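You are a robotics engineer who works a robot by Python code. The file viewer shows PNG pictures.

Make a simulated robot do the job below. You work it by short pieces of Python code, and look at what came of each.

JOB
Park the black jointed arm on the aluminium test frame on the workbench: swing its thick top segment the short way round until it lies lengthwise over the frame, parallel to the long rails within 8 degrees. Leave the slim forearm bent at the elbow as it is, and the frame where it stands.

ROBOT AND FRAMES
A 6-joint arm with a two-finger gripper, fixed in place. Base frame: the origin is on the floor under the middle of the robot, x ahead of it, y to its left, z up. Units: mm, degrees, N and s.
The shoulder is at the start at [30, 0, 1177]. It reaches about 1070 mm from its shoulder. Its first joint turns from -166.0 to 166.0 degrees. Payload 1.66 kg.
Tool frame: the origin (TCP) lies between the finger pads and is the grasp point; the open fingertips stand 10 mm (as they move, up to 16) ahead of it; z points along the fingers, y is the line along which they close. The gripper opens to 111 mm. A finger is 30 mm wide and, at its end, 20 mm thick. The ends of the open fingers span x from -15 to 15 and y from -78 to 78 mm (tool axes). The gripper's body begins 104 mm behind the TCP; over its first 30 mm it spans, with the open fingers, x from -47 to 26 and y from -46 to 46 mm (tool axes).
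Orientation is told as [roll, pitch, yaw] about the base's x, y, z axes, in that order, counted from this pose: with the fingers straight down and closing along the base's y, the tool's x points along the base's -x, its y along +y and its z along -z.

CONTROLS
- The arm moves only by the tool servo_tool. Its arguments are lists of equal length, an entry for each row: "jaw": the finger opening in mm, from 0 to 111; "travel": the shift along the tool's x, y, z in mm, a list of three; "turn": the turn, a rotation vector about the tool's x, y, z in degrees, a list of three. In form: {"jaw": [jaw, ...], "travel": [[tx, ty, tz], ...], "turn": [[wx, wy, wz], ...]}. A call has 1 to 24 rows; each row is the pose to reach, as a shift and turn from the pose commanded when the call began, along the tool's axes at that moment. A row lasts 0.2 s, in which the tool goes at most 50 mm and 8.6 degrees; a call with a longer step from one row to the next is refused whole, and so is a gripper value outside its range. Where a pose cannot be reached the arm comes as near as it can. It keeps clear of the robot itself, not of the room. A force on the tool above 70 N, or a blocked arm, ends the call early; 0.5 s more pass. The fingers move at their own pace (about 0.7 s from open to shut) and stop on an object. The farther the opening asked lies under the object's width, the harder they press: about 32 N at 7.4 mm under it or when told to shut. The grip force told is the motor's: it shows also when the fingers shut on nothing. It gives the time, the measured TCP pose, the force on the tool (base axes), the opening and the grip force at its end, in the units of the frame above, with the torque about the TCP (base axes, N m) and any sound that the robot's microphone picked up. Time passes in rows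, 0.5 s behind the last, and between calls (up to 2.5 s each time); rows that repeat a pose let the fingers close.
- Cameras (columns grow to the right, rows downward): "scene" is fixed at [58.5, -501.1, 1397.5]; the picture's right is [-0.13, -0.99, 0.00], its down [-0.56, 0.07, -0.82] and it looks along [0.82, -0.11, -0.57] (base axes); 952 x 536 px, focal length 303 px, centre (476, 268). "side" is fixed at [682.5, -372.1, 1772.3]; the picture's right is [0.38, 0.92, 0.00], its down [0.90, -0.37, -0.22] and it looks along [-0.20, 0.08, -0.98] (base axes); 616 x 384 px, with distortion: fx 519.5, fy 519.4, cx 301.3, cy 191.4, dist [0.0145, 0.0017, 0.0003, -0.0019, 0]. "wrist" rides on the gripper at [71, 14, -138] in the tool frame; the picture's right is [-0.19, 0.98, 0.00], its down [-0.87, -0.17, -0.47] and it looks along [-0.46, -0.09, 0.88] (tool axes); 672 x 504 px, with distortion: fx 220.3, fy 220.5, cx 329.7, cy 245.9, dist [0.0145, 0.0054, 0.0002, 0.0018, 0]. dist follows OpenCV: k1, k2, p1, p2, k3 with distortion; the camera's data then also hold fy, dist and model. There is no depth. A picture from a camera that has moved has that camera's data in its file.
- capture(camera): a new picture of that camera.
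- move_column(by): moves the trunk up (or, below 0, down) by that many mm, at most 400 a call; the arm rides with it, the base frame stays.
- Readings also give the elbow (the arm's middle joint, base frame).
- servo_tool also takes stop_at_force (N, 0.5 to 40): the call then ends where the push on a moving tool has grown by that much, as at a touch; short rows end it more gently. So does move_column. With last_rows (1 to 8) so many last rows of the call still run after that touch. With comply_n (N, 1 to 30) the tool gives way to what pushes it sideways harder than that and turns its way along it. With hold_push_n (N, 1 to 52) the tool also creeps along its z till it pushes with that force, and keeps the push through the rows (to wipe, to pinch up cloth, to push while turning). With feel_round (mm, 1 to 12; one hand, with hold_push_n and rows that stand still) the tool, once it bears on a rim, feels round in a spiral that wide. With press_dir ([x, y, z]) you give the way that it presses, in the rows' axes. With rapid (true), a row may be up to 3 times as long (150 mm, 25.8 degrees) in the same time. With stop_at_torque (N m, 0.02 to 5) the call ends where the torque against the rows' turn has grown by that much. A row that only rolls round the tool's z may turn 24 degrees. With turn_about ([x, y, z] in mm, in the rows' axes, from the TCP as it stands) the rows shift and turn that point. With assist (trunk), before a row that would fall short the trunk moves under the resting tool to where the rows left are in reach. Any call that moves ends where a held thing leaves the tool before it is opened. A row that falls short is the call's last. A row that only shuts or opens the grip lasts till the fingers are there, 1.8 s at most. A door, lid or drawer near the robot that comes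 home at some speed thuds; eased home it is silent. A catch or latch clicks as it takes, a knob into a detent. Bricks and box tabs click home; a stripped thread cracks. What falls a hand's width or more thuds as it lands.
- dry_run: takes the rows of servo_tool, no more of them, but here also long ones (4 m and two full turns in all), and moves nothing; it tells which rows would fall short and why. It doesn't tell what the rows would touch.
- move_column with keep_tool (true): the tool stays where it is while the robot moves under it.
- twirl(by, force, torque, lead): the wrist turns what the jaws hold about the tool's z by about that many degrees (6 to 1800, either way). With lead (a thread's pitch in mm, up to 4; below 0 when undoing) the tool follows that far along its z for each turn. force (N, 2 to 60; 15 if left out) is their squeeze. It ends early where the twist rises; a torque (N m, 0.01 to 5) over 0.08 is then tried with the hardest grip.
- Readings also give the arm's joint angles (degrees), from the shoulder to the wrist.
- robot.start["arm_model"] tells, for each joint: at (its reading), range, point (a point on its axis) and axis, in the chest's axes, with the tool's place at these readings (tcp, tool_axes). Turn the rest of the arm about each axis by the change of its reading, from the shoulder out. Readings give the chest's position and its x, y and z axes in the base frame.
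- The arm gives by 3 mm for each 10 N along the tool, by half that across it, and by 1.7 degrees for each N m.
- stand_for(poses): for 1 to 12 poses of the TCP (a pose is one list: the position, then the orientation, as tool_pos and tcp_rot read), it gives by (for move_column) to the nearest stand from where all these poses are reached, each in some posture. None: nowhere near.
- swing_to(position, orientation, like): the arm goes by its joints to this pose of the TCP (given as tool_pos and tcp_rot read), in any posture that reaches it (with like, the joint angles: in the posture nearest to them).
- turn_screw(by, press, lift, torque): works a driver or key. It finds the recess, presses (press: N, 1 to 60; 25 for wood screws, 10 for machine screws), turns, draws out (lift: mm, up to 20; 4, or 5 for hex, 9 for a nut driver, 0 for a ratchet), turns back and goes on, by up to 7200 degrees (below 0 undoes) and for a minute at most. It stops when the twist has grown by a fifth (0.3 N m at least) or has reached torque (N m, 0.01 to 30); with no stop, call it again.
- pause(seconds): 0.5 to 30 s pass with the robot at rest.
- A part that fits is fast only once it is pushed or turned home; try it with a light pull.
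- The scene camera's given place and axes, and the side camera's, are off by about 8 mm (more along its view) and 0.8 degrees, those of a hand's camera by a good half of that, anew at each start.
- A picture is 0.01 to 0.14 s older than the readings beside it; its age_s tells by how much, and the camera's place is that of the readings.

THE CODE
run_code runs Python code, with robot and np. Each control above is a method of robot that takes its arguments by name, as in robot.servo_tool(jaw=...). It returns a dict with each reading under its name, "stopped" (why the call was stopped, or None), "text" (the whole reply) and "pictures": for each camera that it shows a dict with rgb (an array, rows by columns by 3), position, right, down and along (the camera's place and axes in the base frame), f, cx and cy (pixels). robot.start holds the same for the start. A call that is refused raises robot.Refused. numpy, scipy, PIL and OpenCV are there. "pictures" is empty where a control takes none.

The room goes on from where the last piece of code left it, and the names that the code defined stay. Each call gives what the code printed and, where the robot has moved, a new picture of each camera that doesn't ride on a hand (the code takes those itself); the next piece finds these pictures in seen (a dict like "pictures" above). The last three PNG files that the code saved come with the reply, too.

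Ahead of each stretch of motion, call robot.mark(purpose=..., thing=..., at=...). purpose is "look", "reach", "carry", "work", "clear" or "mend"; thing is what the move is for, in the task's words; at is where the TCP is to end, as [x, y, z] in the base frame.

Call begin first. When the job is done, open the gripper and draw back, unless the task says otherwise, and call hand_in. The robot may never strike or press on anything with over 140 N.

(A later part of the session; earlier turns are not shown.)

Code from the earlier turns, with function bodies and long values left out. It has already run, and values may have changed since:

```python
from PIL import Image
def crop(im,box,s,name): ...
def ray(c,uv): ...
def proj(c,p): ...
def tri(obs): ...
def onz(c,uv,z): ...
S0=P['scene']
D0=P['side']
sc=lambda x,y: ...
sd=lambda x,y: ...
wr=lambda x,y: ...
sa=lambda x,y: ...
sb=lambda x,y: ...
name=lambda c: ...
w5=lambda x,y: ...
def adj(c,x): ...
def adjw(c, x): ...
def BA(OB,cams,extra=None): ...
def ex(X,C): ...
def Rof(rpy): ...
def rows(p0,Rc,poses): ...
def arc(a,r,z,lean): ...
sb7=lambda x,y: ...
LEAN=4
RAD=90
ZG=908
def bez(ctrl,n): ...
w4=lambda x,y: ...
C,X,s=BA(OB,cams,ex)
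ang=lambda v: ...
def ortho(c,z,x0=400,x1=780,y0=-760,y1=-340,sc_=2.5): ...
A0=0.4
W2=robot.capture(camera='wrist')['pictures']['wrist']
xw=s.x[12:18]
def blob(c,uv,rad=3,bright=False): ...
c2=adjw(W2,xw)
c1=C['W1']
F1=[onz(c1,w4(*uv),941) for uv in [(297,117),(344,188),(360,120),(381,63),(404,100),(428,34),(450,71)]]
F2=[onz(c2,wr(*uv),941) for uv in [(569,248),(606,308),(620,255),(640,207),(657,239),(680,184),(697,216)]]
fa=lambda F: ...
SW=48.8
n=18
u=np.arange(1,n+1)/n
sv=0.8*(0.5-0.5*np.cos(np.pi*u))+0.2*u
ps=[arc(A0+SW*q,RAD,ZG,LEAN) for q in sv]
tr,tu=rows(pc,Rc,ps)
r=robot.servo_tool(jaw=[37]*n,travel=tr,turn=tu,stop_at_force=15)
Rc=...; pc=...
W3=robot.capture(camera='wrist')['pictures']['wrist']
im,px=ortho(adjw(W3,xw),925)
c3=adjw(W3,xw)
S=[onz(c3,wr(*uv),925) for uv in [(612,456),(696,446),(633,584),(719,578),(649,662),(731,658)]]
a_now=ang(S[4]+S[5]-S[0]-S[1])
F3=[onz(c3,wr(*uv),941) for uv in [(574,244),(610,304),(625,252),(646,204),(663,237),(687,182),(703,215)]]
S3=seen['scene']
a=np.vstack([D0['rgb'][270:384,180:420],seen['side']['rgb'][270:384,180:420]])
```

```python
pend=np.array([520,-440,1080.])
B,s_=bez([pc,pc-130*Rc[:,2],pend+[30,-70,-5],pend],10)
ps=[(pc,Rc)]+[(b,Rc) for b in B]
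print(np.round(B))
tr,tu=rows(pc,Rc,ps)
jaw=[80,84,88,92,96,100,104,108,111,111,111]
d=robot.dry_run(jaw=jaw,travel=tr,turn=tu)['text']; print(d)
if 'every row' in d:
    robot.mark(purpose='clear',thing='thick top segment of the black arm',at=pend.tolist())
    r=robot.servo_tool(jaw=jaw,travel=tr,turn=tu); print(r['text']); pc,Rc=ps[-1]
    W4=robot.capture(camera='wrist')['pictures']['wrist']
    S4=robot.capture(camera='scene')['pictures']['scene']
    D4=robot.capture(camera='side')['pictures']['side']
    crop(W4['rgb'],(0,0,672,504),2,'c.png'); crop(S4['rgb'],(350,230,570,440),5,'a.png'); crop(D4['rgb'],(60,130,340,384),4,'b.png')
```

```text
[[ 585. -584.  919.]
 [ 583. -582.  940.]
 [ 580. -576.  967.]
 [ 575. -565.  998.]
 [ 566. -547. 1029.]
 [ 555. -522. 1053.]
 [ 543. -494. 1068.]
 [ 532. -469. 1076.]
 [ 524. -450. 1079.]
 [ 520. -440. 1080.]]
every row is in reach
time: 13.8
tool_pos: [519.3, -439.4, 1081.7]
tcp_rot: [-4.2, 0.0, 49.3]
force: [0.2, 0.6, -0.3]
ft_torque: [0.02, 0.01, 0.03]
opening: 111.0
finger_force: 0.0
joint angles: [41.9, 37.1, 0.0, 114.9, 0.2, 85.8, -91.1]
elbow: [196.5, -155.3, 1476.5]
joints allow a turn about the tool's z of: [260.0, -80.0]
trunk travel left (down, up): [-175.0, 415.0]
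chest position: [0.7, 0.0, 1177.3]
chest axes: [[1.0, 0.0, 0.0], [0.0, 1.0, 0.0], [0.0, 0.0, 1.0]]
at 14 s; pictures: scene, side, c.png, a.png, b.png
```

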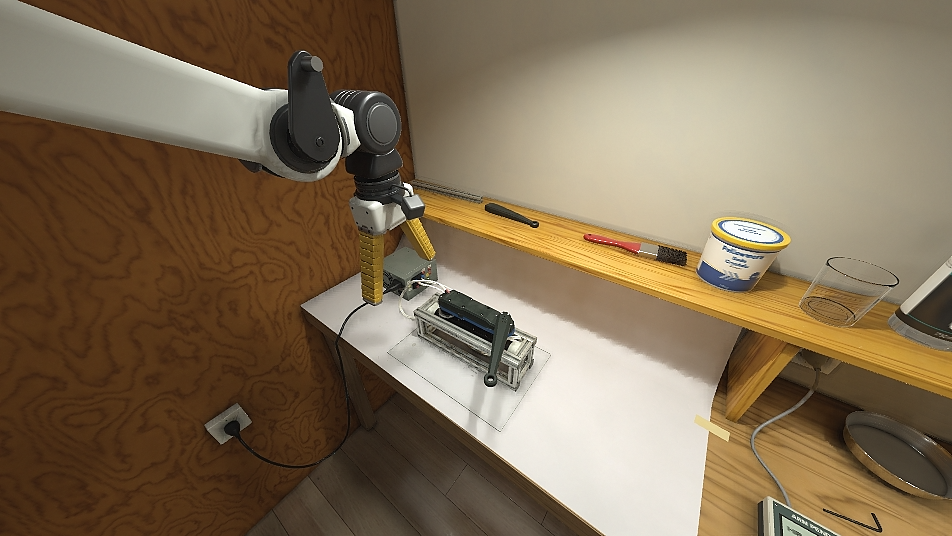

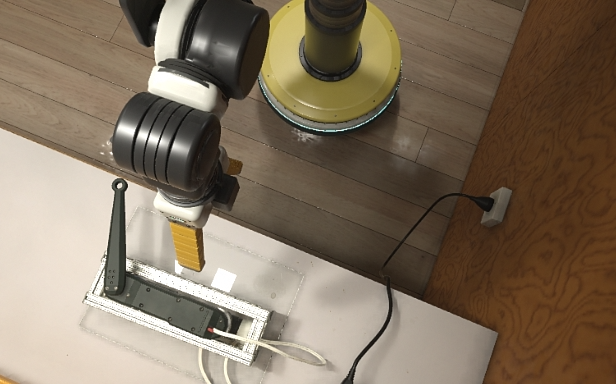

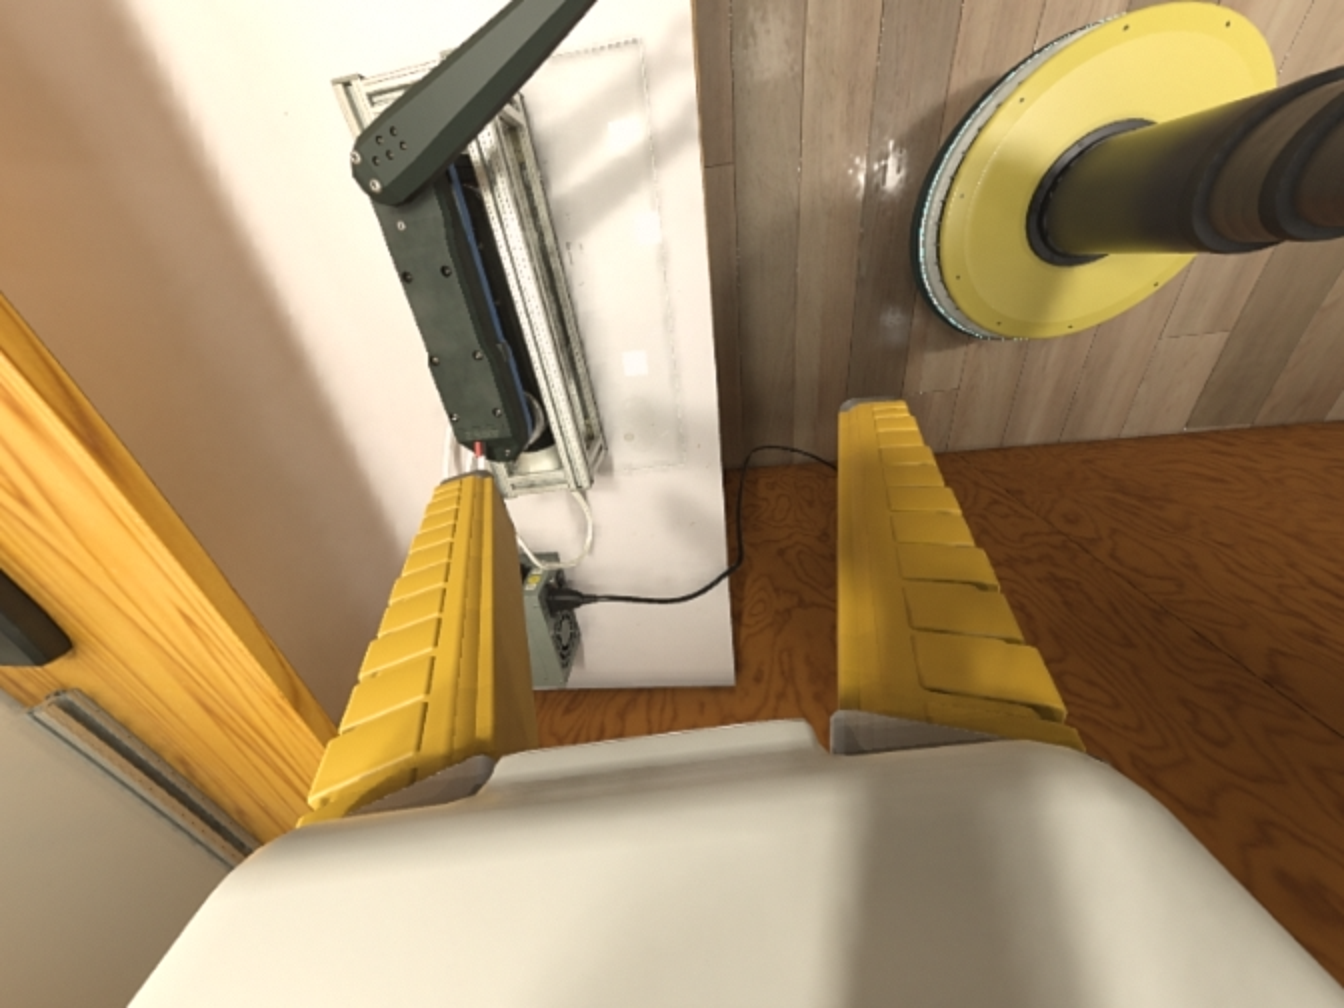

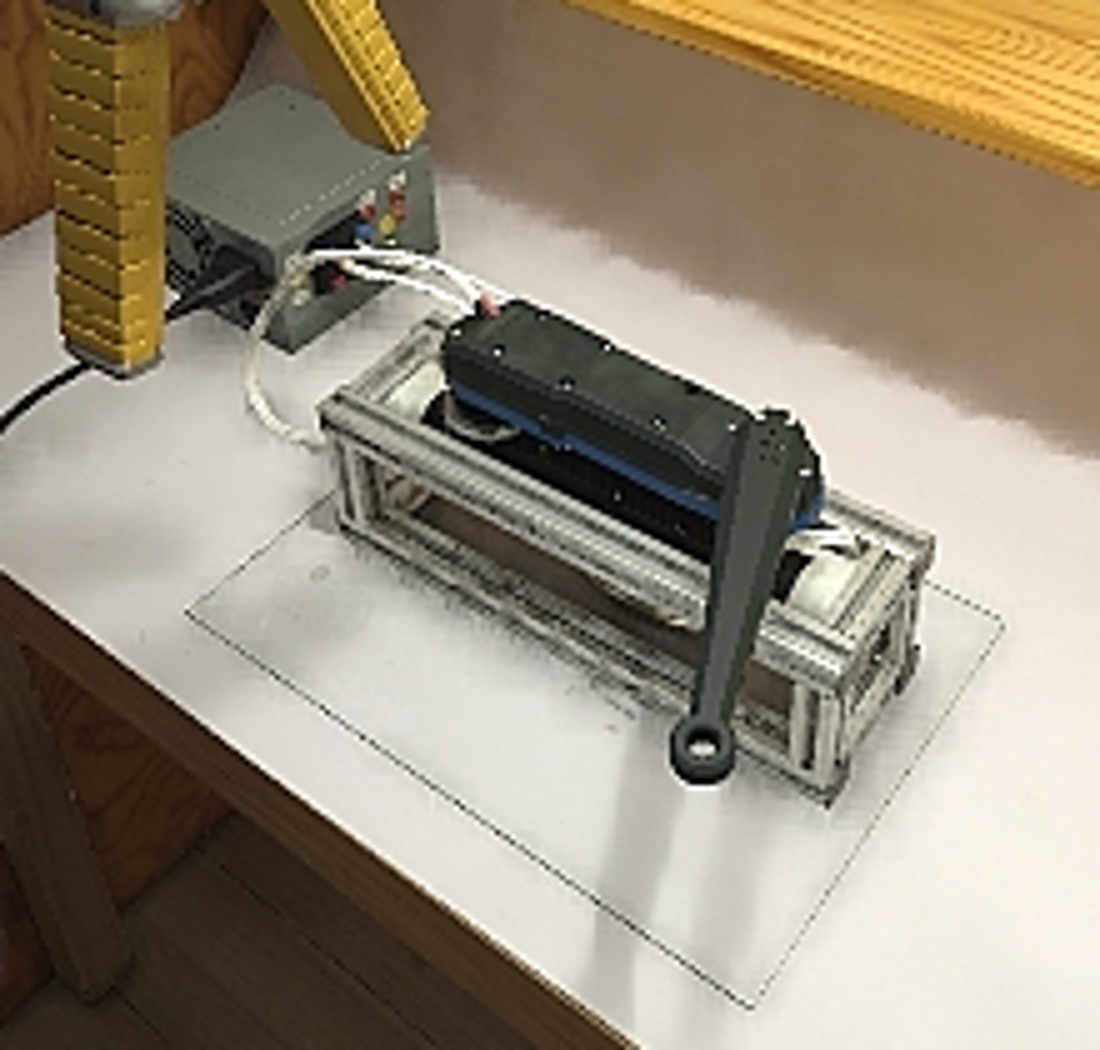

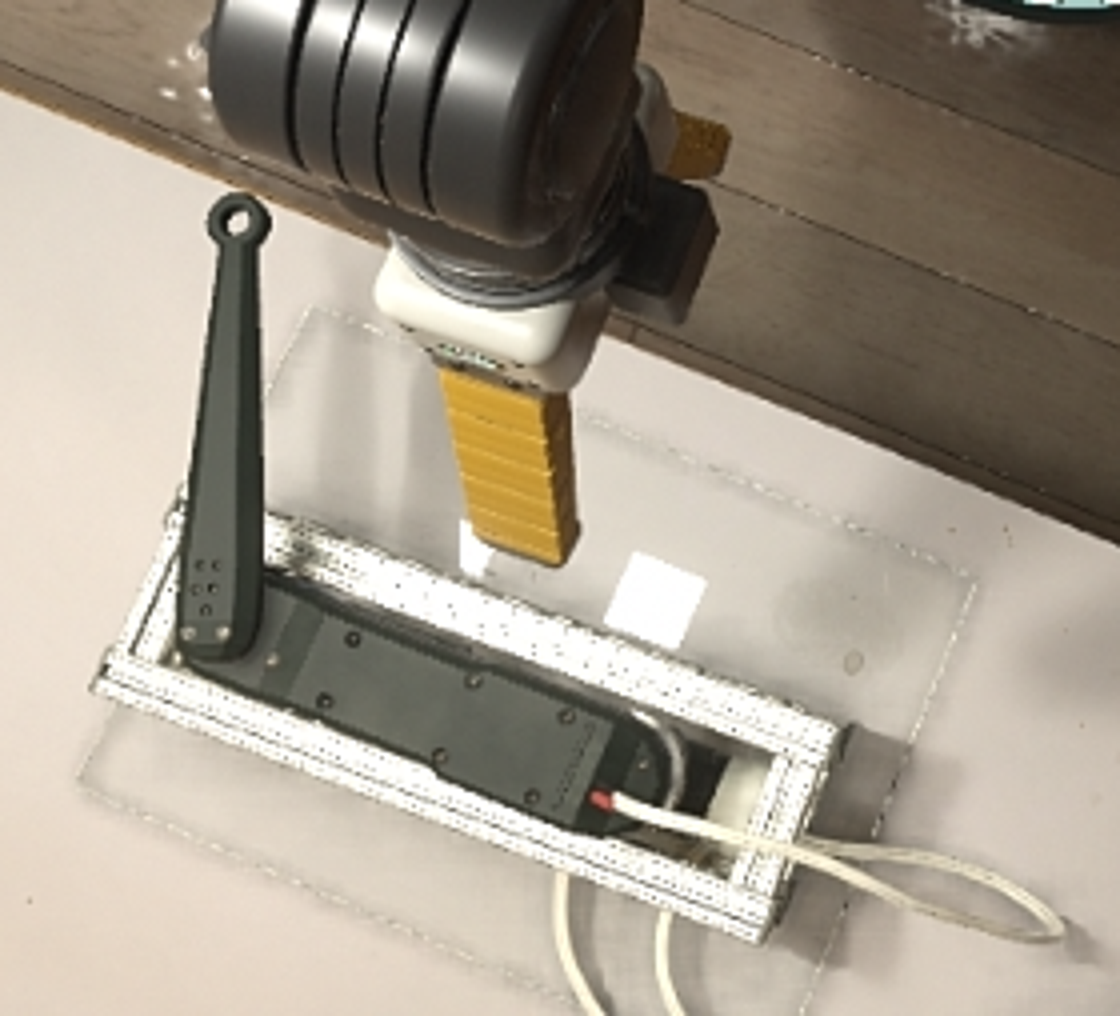

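```python
cd=C['D0']
def meas(s1,s2,s5,s6,e1,e2,ring):
    a=ang(onz(cd,sd(*s5),925)+onz(cd,sd(*s6),925)-onz(cd,sd(*s1),925)-onz(cd,sd(*s2),925))
    f=ang(onz(cd,sd(*ring),937)-(onz(cd,sd(*e1),941)+onz(cd,sd(*e2),941))/2)
    return round(a,1),round(f-a,1)
print('before',meas((469,525),(529,500),(540,743),(617,709),(424,386),(446,411),(733,115)))
print('after',meas((324,702),(353,639),(531,796),(567,717),(188,634),(222,633),(237,220)))
print('rail',ang(onz(cd,sd(765,940),864)-onz(cd,sd(95,688),864)))
```

```text
before (np.float64(0.4), np.float64(112.8))
after (np.float64(46.1), np.float64(112.0))
rail 47.754627884222785
at 14 s; pictures: none, as the robot has not moved
```

Request:
hand_in()

```text
Handed in.
```

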